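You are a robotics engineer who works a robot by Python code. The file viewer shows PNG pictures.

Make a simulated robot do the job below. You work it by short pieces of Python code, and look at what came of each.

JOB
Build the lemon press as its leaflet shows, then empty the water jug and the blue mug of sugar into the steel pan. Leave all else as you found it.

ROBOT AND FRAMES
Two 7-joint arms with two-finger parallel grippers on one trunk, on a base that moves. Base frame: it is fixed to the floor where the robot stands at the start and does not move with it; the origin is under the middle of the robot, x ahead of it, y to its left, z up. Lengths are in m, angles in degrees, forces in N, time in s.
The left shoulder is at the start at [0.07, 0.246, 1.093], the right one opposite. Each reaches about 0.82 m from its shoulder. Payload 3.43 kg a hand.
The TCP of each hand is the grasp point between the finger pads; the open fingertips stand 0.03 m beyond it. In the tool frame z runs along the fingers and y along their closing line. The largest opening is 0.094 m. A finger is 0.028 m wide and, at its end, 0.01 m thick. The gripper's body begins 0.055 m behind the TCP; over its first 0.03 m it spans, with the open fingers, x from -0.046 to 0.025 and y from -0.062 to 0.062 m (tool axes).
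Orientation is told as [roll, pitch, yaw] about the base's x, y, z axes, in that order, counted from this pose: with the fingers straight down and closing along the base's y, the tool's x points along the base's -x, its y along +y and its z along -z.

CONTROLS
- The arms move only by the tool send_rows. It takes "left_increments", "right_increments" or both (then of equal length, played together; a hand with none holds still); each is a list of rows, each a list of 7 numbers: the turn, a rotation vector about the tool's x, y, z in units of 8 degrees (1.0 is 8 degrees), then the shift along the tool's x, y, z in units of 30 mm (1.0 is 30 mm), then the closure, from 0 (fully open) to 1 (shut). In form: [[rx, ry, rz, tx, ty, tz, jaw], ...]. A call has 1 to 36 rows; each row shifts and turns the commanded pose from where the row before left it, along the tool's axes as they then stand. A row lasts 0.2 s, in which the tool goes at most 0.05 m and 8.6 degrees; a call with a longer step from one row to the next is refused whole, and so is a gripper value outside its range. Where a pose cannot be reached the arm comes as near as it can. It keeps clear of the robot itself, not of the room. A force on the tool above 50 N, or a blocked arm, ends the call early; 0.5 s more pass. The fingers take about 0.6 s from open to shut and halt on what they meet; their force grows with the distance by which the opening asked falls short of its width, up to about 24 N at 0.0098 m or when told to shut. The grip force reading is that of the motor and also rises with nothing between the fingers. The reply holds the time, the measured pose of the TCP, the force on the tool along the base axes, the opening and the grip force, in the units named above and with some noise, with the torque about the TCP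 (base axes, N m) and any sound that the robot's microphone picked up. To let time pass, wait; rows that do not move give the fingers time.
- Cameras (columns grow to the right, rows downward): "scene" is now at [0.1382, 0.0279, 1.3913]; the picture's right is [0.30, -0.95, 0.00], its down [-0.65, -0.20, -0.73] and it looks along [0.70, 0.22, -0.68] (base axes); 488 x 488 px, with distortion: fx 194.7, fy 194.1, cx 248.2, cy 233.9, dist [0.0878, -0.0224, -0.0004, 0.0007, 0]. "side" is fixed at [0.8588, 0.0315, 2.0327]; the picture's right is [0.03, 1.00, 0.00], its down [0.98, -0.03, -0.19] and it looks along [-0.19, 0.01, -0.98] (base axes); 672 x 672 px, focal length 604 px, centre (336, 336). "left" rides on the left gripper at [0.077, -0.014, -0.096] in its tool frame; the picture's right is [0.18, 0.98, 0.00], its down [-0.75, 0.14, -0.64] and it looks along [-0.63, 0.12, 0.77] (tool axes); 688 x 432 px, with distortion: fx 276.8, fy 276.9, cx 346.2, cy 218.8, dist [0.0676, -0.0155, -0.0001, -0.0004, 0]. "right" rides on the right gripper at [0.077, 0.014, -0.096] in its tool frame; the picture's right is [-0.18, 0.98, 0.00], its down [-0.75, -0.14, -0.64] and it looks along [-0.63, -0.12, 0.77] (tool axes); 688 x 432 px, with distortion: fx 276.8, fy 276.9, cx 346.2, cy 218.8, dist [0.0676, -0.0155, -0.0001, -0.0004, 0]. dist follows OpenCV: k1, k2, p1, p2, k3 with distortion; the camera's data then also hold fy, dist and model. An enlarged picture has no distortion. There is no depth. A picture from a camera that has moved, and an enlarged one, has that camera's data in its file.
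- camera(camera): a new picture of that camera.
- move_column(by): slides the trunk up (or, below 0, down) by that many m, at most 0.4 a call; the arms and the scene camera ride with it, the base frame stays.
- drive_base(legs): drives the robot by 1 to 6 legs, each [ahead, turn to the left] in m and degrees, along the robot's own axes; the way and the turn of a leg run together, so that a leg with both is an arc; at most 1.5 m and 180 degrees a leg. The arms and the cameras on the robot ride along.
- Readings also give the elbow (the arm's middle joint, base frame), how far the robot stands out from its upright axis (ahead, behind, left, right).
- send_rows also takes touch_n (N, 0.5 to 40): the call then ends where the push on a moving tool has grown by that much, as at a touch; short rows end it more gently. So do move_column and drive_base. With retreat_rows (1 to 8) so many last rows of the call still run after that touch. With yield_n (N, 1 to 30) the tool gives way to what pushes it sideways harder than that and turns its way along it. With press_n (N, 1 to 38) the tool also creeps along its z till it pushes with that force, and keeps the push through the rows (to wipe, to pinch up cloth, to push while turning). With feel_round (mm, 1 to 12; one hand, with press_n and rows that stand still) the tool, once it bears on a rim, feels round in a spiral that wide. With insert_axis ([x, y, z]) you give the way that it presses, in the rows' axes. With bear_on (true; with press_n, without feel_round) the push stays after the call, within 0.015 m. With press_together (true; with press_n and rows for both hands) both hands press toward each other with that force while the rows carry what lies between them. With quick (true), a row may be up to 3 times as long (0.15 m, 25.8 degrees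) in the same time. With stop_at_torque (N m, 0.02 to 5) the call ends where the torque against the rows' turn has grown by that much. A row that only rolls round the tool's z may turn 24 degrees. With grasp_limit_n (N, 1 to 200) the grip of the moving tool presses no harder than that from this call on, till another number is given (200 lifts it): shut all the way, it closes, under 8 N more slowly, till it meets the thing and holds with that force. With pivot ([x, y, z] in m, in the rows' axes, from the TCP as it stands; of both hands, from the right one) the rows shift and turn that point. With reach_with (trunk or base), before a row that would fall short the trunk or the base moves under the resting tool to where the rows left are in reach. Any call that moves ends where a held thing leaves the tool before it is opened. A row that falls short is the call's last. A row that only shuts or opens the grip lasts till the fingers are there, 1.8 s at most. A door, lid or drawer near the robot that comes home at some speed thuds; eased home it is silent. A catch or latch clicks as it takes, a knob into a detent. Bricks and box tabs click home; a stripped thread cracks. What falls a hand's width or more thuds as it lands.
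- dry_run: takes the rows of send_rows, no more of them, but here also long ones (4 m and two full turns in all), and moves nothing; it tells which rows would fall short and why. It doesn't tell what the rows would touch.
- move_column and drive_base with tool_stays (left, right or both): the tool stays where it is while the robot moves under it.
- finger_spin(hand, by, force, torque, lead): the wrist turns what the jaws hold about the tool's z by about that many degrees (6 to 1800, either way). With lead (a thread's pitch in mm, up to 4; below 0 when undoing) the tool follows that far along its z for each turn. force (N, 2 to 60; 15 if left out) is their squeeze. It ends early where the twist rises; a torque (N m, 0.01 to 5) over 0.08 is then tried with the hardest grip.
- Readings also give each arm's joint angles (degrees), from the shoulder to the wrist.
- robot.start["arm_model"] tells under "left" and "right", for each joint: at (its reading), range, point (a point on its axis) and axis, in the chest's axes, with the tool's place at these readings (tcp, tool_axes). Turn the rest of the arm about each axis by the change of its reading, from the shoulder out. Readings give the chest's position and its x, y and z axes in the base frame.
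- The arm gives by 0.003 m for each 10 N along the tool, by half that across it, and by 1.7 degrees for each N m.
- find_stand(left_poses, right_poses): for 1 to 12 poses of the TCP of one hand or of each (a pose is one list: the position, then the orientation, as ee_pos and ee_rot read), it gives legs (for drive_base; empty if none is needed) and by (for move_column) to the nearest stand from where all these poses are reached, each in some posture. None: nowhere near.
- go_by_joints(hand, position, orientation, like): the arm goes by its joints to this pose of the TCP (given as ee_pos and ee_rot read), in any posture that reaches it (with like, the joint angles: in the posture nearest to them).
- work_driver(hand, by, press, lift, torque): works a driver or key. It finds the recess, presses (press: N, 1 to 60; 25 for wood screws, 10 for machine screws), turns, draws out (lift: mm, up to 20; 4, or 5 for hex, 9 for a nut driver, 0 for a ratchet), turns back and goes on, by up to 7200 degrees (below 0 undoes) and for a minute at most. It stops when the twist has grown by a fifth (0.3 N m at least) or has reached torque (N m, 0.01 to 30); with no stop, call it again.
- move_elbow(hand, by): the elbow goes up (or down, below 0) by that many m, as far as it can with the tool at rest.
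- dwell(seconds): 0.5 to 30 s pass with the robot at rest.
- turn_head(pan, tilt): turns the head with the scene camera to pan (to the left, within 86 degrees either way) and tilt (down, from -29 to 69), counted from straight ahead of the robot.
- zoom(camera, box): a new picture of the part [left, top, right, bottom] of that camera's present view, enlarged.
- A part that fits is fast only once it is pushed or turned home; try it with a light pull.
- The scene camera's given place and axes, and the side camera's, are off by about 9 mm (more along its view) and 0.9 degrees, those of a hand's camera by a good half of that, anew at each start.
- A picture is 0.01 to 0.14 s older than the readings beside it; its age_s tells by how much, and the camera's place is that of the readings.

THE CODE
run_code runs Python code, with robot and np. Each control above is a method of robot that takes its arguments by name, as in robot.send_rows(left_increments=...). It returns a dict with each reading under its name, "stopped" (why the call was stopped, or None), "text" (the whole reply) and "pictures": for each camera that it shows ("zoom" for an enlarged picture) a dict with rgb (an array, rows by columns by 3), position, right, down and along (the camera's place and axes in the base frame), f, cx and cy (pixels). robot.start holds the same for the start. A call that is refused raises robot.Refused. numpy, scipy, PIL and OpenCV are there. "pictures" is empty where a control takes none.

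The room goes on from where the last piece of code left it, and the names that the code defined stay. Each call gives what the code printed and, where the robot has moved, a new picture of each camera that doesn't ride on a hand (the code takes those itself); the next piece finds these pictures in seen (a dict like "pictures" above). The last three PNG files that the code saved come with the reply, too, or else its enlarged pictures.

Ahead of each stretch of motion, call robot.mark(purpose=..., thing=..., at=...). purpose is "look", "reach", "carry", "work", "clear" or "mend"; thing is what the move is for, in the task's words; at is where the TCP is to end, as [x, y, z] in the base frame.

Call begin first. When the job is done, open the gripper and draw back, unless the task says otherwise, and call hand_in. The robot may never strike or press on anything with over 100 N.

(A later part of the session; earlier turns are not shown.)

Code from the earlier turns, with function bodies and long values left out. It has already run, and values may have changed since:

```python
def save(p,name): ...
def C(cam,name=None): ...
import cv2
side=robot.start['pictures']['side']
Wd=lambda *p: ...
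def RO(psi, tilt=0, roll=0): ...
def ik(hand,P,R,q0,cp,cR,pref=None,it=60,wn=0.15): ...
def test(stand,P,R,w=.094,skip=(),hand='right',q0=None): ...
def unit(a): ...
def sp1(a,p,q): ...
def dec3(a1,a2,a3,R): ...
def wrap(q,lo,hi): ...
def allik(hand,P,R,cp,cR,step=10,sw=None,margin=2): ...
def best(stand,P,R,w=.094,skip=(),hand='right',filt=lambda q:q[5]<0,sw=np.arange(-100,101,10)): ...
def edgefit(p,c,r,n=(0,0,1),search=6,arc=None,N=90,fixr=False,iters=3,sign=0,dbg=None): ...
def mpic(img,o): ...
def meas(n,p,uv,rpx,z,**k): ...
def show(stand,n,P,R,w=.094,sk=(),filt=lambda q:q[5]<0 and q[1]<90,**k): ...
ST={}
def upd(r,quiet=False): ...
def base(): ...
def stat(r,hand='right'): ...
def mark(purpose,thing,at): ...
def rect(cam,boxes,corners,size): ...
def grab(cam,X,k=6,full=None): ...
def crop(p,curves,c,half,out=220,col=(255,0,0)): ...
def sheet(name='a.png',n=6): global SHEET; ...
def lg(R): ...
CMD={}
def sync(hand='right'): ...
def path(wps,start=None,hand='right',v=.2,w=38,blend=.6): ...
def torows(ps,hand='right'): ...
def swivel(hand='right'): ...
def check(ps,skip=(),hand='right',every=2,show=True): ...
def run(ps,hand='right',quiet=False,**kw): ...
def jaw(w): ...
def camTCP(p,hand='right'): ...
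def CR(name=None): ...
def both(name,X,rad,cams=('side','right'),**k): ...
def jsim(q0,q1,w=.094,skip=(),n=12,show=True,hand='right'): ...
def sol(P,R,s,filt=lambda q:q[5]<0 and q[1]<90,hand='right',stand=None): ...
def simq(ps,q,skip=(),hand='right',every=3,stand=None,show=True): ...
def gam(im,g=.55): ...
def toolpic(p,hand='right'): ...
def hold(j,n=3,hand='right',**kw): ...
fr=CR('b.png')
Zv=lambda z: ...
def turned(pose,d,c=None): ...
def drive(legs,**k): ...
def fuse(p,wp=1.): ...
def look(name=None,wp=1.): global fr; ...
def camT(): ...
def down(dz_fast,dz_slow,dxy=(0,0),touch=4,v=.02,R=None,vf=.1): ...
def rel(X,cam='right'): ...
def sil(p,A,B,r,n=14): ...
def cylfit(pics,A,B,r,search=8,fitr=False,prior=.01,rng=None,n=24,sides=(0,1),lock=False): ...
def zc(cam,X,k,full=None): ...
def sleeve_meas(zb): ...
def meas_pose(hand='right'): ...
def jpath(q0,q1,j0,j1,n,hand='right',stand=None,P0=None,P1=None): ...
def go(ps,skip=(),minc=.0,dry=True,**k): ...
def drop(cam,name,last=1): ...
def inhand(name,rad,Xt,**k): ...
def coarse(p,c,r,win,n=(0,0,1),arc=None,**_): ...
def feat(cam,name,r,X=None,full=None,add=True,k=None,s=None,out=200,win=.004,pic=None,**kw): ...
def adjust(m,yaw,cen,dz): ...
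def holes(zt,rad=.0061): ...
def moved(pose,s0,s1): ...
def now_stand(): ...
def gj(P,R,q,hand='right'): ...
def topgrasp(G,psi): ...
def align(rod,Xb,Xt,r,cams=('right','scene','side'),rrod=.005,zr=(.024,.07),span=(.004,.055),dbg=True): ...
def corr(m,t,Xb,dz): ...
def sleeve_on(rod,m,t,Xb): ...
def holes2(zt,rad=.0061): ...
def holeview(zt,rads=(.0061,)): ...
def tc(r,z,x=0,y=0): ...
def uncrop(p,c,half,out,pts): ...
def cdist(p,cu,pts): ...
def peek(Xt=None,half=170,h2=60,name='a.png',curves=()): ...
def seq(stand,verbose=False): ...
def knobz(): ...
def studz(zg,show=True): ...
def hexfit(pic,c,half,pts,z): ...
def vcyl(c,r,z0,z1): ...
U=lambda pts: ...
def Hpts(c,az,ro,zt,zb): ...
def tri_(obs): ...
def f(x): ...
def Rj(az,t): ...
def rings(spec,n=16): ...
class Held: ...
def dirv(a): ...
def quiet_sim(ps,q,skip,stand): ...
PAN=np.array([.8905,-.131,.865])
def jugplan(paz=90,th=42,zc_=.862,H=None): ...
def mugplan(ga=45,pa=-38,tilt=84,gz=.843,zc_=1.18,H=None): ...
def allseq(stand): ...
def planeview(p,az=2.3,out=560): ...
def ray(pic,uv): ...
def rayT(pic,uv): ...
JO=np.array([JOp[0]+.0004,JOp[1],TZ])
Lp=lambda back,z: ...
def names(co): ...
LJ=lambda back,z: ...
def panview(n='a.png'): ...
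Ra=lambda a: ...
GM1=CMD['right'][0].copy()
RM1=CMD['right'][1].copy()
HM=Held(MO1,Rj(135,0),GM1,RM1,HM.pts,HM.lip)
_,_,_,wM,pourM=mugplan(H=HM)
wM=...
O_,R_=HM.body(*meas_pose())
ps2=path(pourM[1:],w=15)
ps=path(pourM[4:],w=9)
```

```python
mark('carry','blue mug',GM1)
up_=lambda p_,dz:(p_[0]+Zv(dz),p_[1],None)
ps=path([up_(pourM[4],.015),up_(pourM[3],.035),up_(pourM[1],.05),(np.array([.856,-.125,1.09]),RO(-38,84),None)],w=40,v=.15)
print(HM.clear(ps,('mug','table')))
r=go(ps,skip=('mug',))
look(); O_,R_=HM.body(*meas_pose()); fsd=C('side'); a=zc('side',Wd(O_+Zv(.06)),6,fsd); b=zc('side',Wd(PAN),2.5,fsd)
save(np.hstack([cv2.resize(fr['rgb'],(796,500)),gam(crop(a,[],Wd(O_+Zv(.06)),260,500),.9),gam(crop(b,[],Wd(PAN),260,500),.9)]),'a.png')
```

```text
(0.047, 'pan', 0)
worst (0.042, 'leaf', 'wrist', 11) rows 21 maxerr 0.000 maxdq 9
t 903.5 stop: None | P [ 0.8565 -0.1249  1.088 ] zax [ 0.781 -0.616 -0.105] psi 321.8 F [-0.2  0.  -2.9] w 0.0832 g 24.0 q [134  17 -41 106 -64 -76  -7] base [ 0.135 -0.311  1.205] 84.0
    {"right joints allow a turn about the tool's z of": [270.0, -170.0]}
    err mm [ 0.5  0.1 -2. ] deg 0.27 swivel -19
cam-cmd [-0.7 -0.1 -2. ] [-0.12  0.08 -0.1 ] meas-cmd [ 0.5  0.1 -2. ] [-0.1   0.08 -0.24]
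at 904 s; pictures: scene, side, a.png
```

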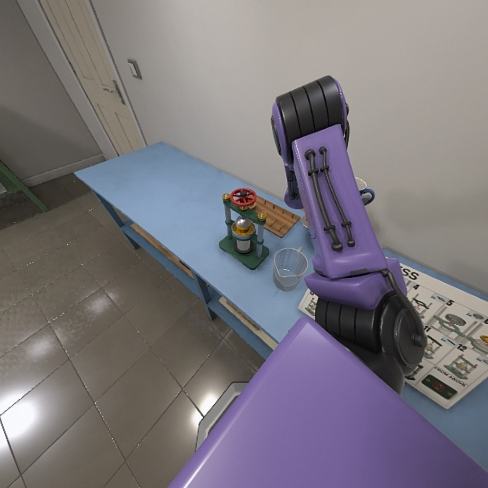

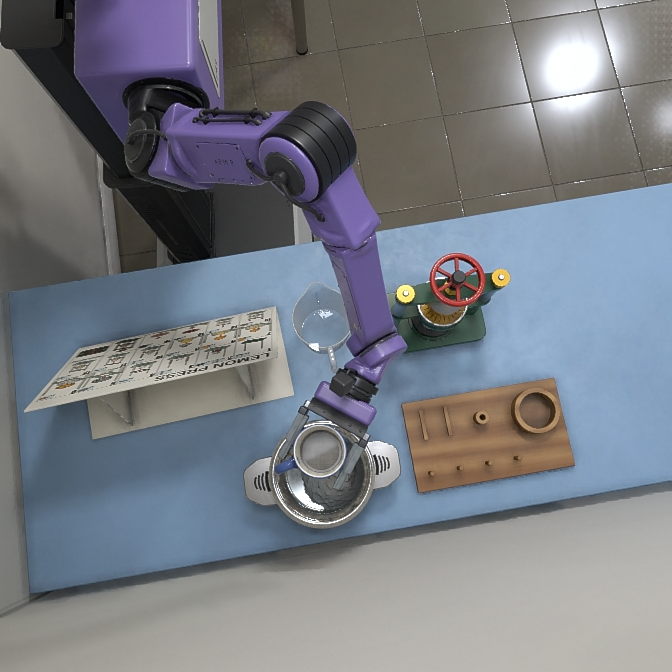

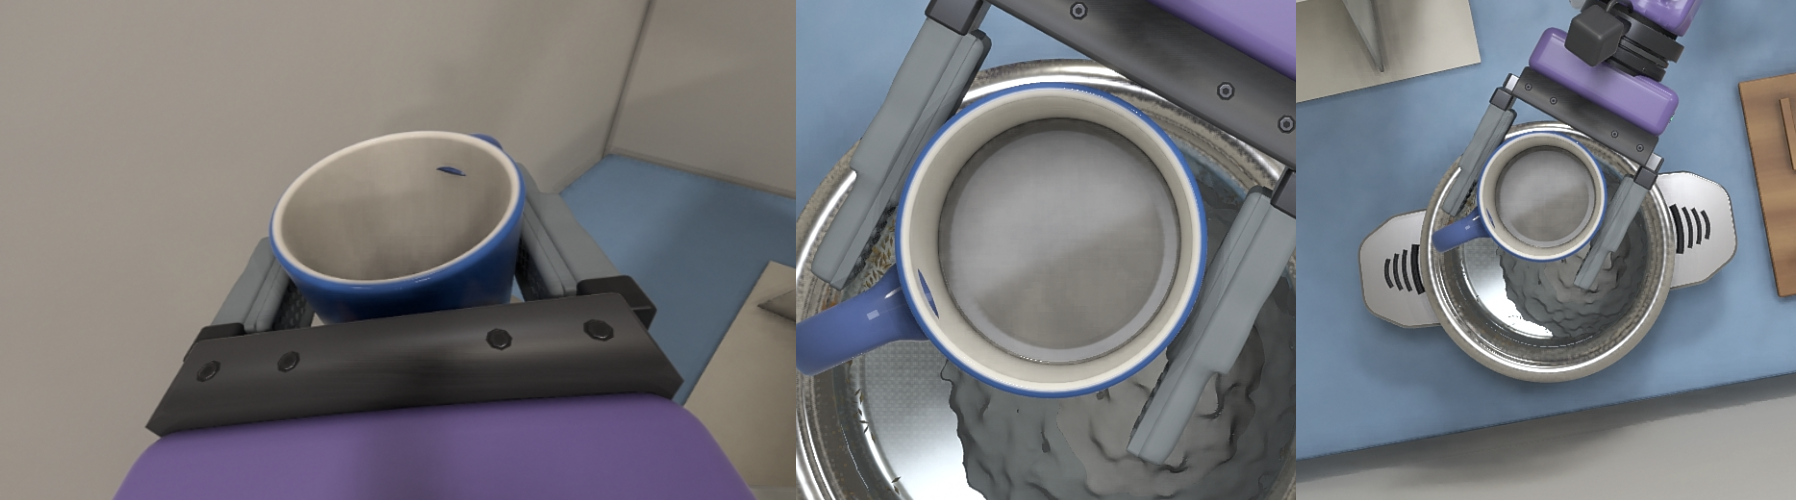

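```python
ps=path([wM[3][:3],wM[2][:3],wM[1][:3],(GM1+[-.01,.02,.20],RM1,None),(GM1+Zv(.04),RM1,None,.18),(GM1+Zv(.008),RM1,None,.07)],w=36,v=.2)
print(HM.clear(ps,('mug','table')),len(ps))
r=go(ps,skip=('mug',))
r=down(0,.014,touch=3.5,v=.012)
look('a.png'); print(camTCP(fr)[0],GM1)
Pc,Rc,_=CMD['right']
psO=path([(Pc-Rc[:,2]*.085+Zv(.008),None,None,.1),(Pc-Rc[:,2]*.14+Zv(.10)+[-.02,0,0],None,None),(np.array([.42,.18,1.06]),None,None)],start=(Pc,Rc,0.),v=.18)
q=simq(psO,ST['right_joint angles'],skip=('mug',),every=2); print(robot.dry_run(right_increments=torows(psO))['text'])
```

```text
(0.031, 'base', 25) 28
worst (0.027, 'base', 'hand', 27) rows 28 maxerr 0.000 maxdq 6
t 909.9 stop: None | P [0.5765 0.3266 0.8504] zax [ 0.705  0.702 -0.101] psi 44.9 F [ 0.1  0.4 -3.5] w 0.0832 g 24.0 q [  86   -3   -6   60 -112  -72    5] base [ 0.134 -0.309  1.203] 84.0
    {"right joints allow a turn about the tool's z of": [180.0, -180.0]}
    err mm [ 0.4  0.4 -0.2] deg 0.17 swivel -7
t 911.5 stop: stopped in row 6 (right hand): the force on the tool changed by as much as was asked; the commanded pose now lies on the row's line, as far along as the tool got | P [0.5757 0.3257 0.8437] zax [ 0.705  0.702 -0.101] psi 44.9 F [ 0.2 -0.1 -2.3] w 0.0832 g 23.7 q [  85   -3   -6   58 -111  -72    4] base [ 0.134 -0.309  1.203] 84.0
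    {"right joints allow a turn about the tool's z of": [180.0, -180.0], 'stopped in row 6 (right hand)': "the force on the tool changed by as much as was asked; the commanded pose now lies on the row's line, as far along as the tool got"}
    err mm [-0.3 -0.5  7.1] deg 0.17 swivel -8
    resynced
cam-cmd [ 0.1 -0.  -1.9] [ 0.02 -0.02  0.21] meas-cmd [0. 0. 0.] [0. 0. 0.]
[0.5758 0.3257 0.8418] [0.5761 0.3262 0.8426]
   1 [0.566 0.316 0.846] [  87   -4   -6   63 -110  -75    7] e0.000 sw-7 (0.023, 'table', 'hand')
   3 [0.541 0.291 0.853] [  91   -7   -5   73 -108  -81   12] e0.000 sw-6 (0.027, 'slL', 'hand')
   5 [0.512 0.265 0.873] [  97  -11   -2   84 -104  -87   17] e0.000 sw-5 (0.037, 'ring', 'hand')
   7 [0.478 0.241 0.923] [109 -15   2  97 -98 -90  19] e0.000 sw-3 (0.059, 'ring', 'hand')
   9 [0.449 0.215 0.983] [122 -17   8 110 -93 -92  19] e0.000 sw-3 (0.085, 'funnel', 'hand')
   11 [0.428 0.19  1.039] [135 -18  15 120 -89 -92  16] e0.000 sw-2 (0.089, 'wheel', 'hand')
   13 [0.42 0.18 1.06] [140 -17  18 123 -87 -92  15] e0.000 sw-1 (0.092, 'wheel', 'hand')
worst (0.021, 'table', 'hand', 0) rows 14 maxerr 0.000 maxdq 7
every row is in reach
at 912 s; pictures: scene, side, a.png
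```

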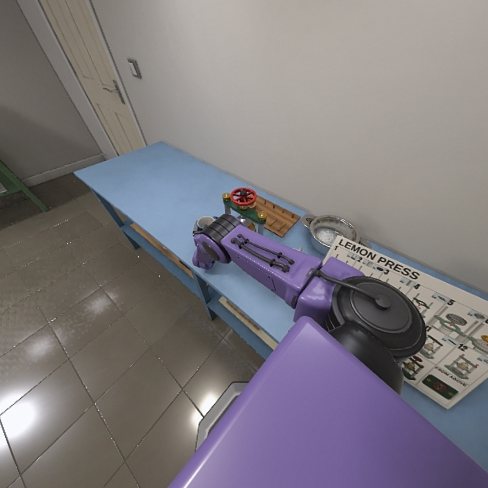

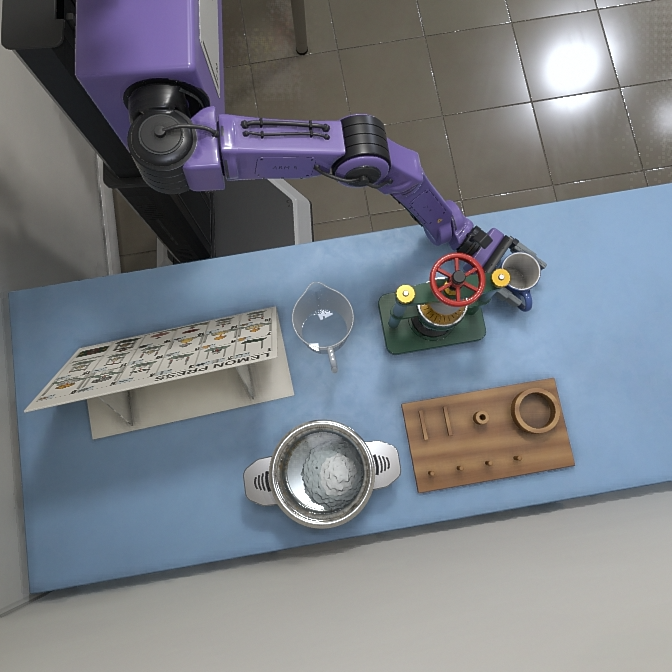

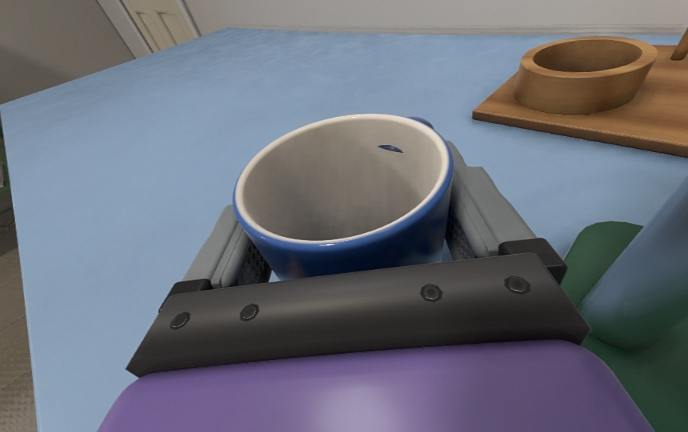

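```python
mark('clear','blue mug',(.43,.20,1.02))
hold(0.,1,quiet=True)
psO=path([(Pc-Rc[:,2]*.085+Zv(.008),None,None,.1),(Pc-Rc[:,2]*.14+Zv(.08)+[-.02,0,0],None,None),(np.array([.43,.20,1.02]),None,None)],v=.18)
r=go(psO,skip=('mug',))
fsd=C('side'); fs=C('scene'); look()
a=zc('side',Wd([.75,.08,.80]),1.7,fsd); save(a['rgb'],'a.png')
save(np.hstack([side['rgb'],fsd['rgb']]),'b.png')
save(fr['rgb'],'c.png')
```

```text
worst (0.021, 'table', 'hand', 0) rows 13 maxerr 0.000 maxdq 7
t 915.6 stop: None | P [0.4311 0.2001 1.0214] zax [ 0.704  0.703 -0.103] psi 45.0 F [-0.2  1.3  0.1] w 0.0941 g 0.0 q [ 129  -10   16  116  -92 -100   17] base [ 0.133 -0.31   1.203] 84.0
    {"right joints allow a turn about the tool's z of": [150.0, -180.0]}
    err mm [1.1 0.1 1.4] deg 0.11 swivel 8
cam-cmd [-0.3 -2.6 -0.8] [-0.02 -0.02  0.02] meas-cmd [1.1 0.1 1.4] [-0.09  0.07  0.03]
at 916 s; pictures: scene, side, a.png, b.png, c.png
```

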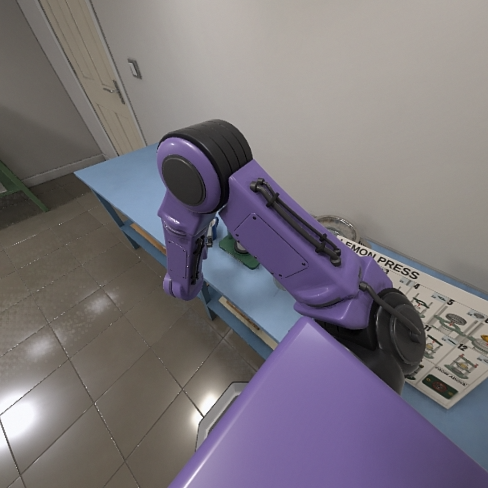

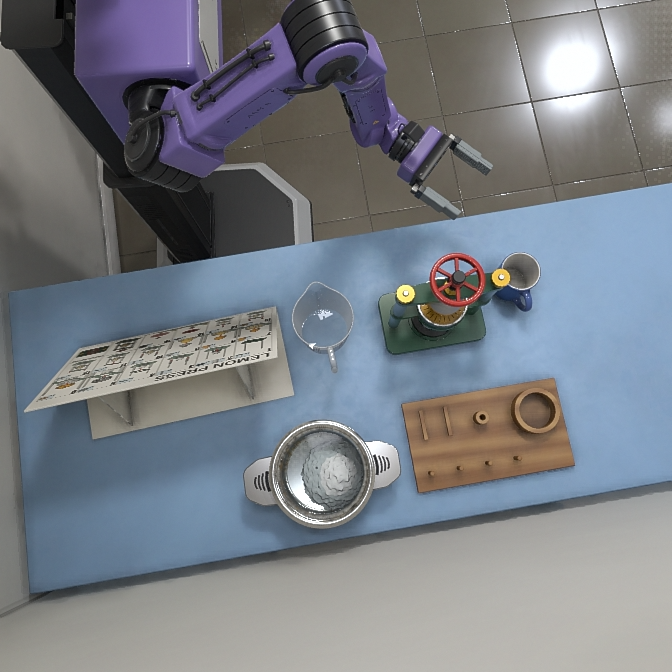

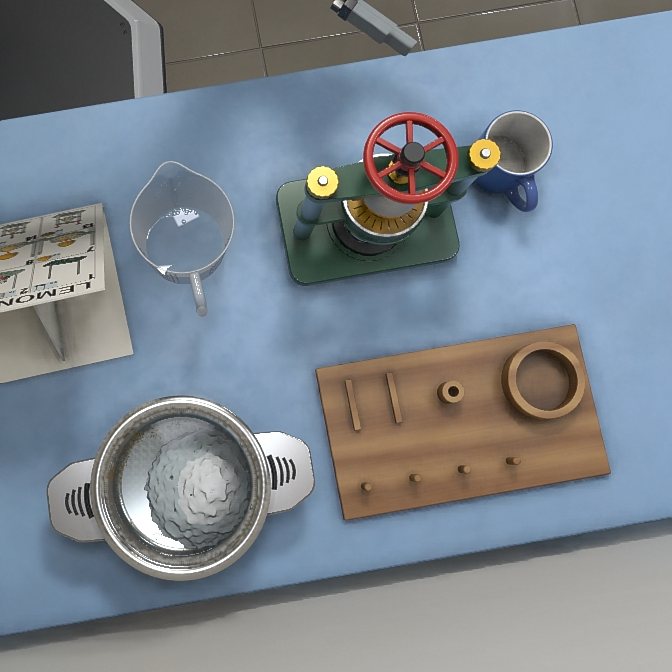

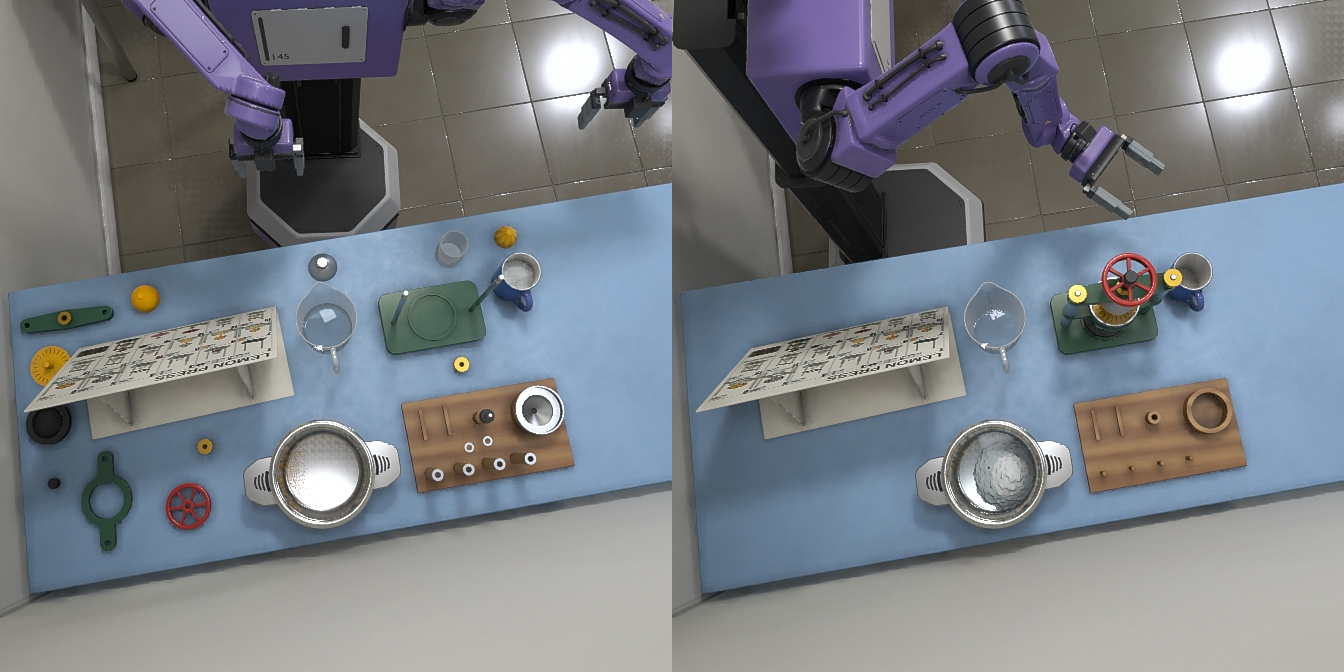

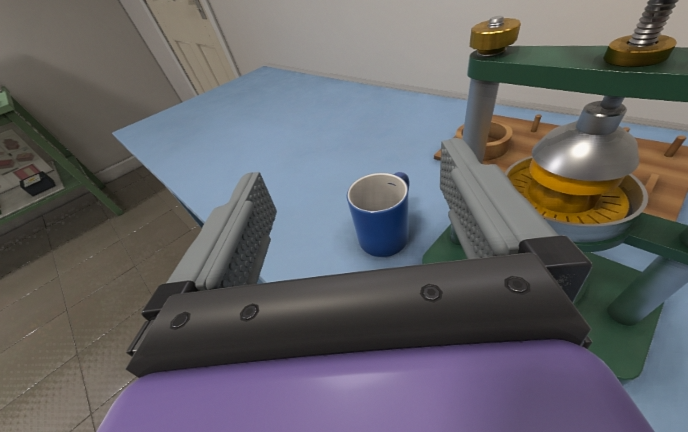

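```python
a=zc('right',Wd([.617,.20,1.01]),2.4,fr); b=zc('side',Wd(JO+Zv(.03)),6,fsd); c=zc('side',Wd(PAN),2.6,fsd)
save(gam(a['rgb'],.8),'a.png'); save(np.hstack([b['rgb'],c['rgb']]),'b.png')
```

```text
at 916 s; pictures: a.png, b.png
```

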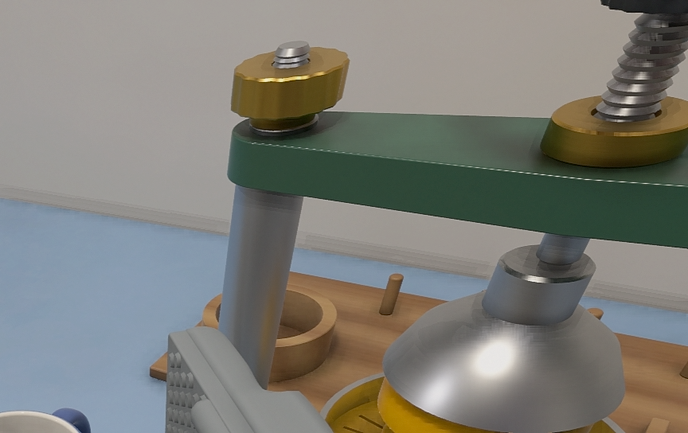

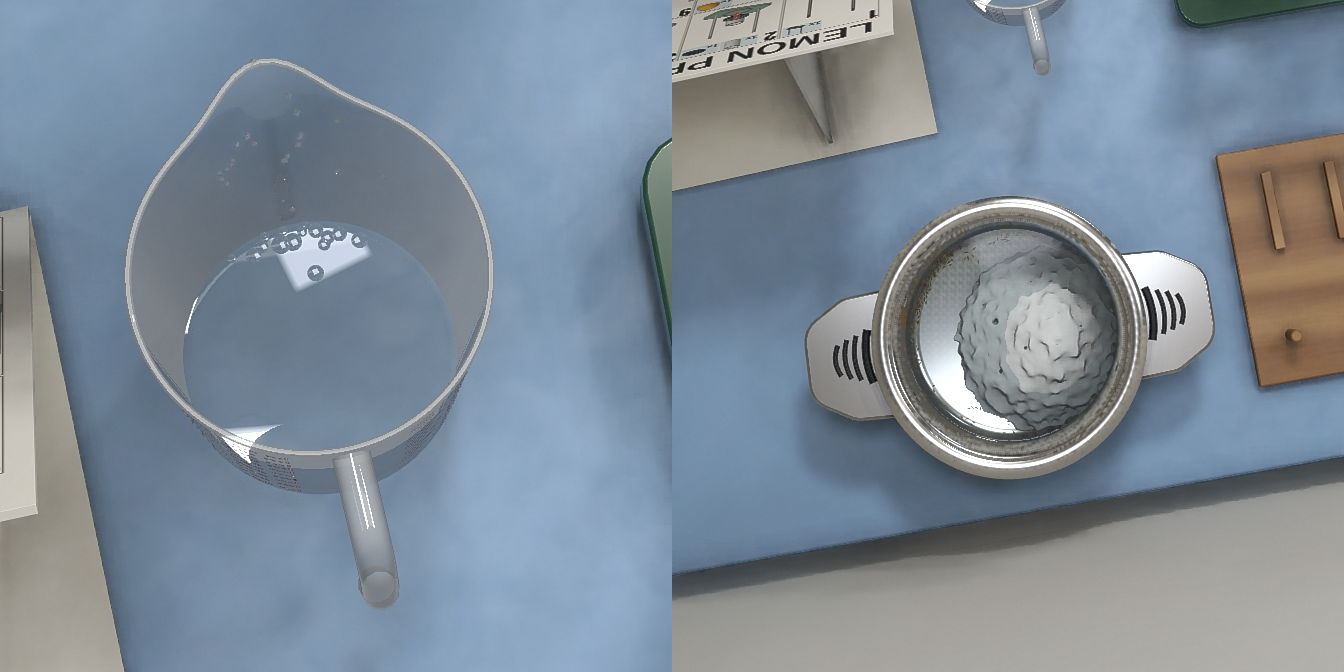

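Request:
hand_in()

```text
Handed in.
```

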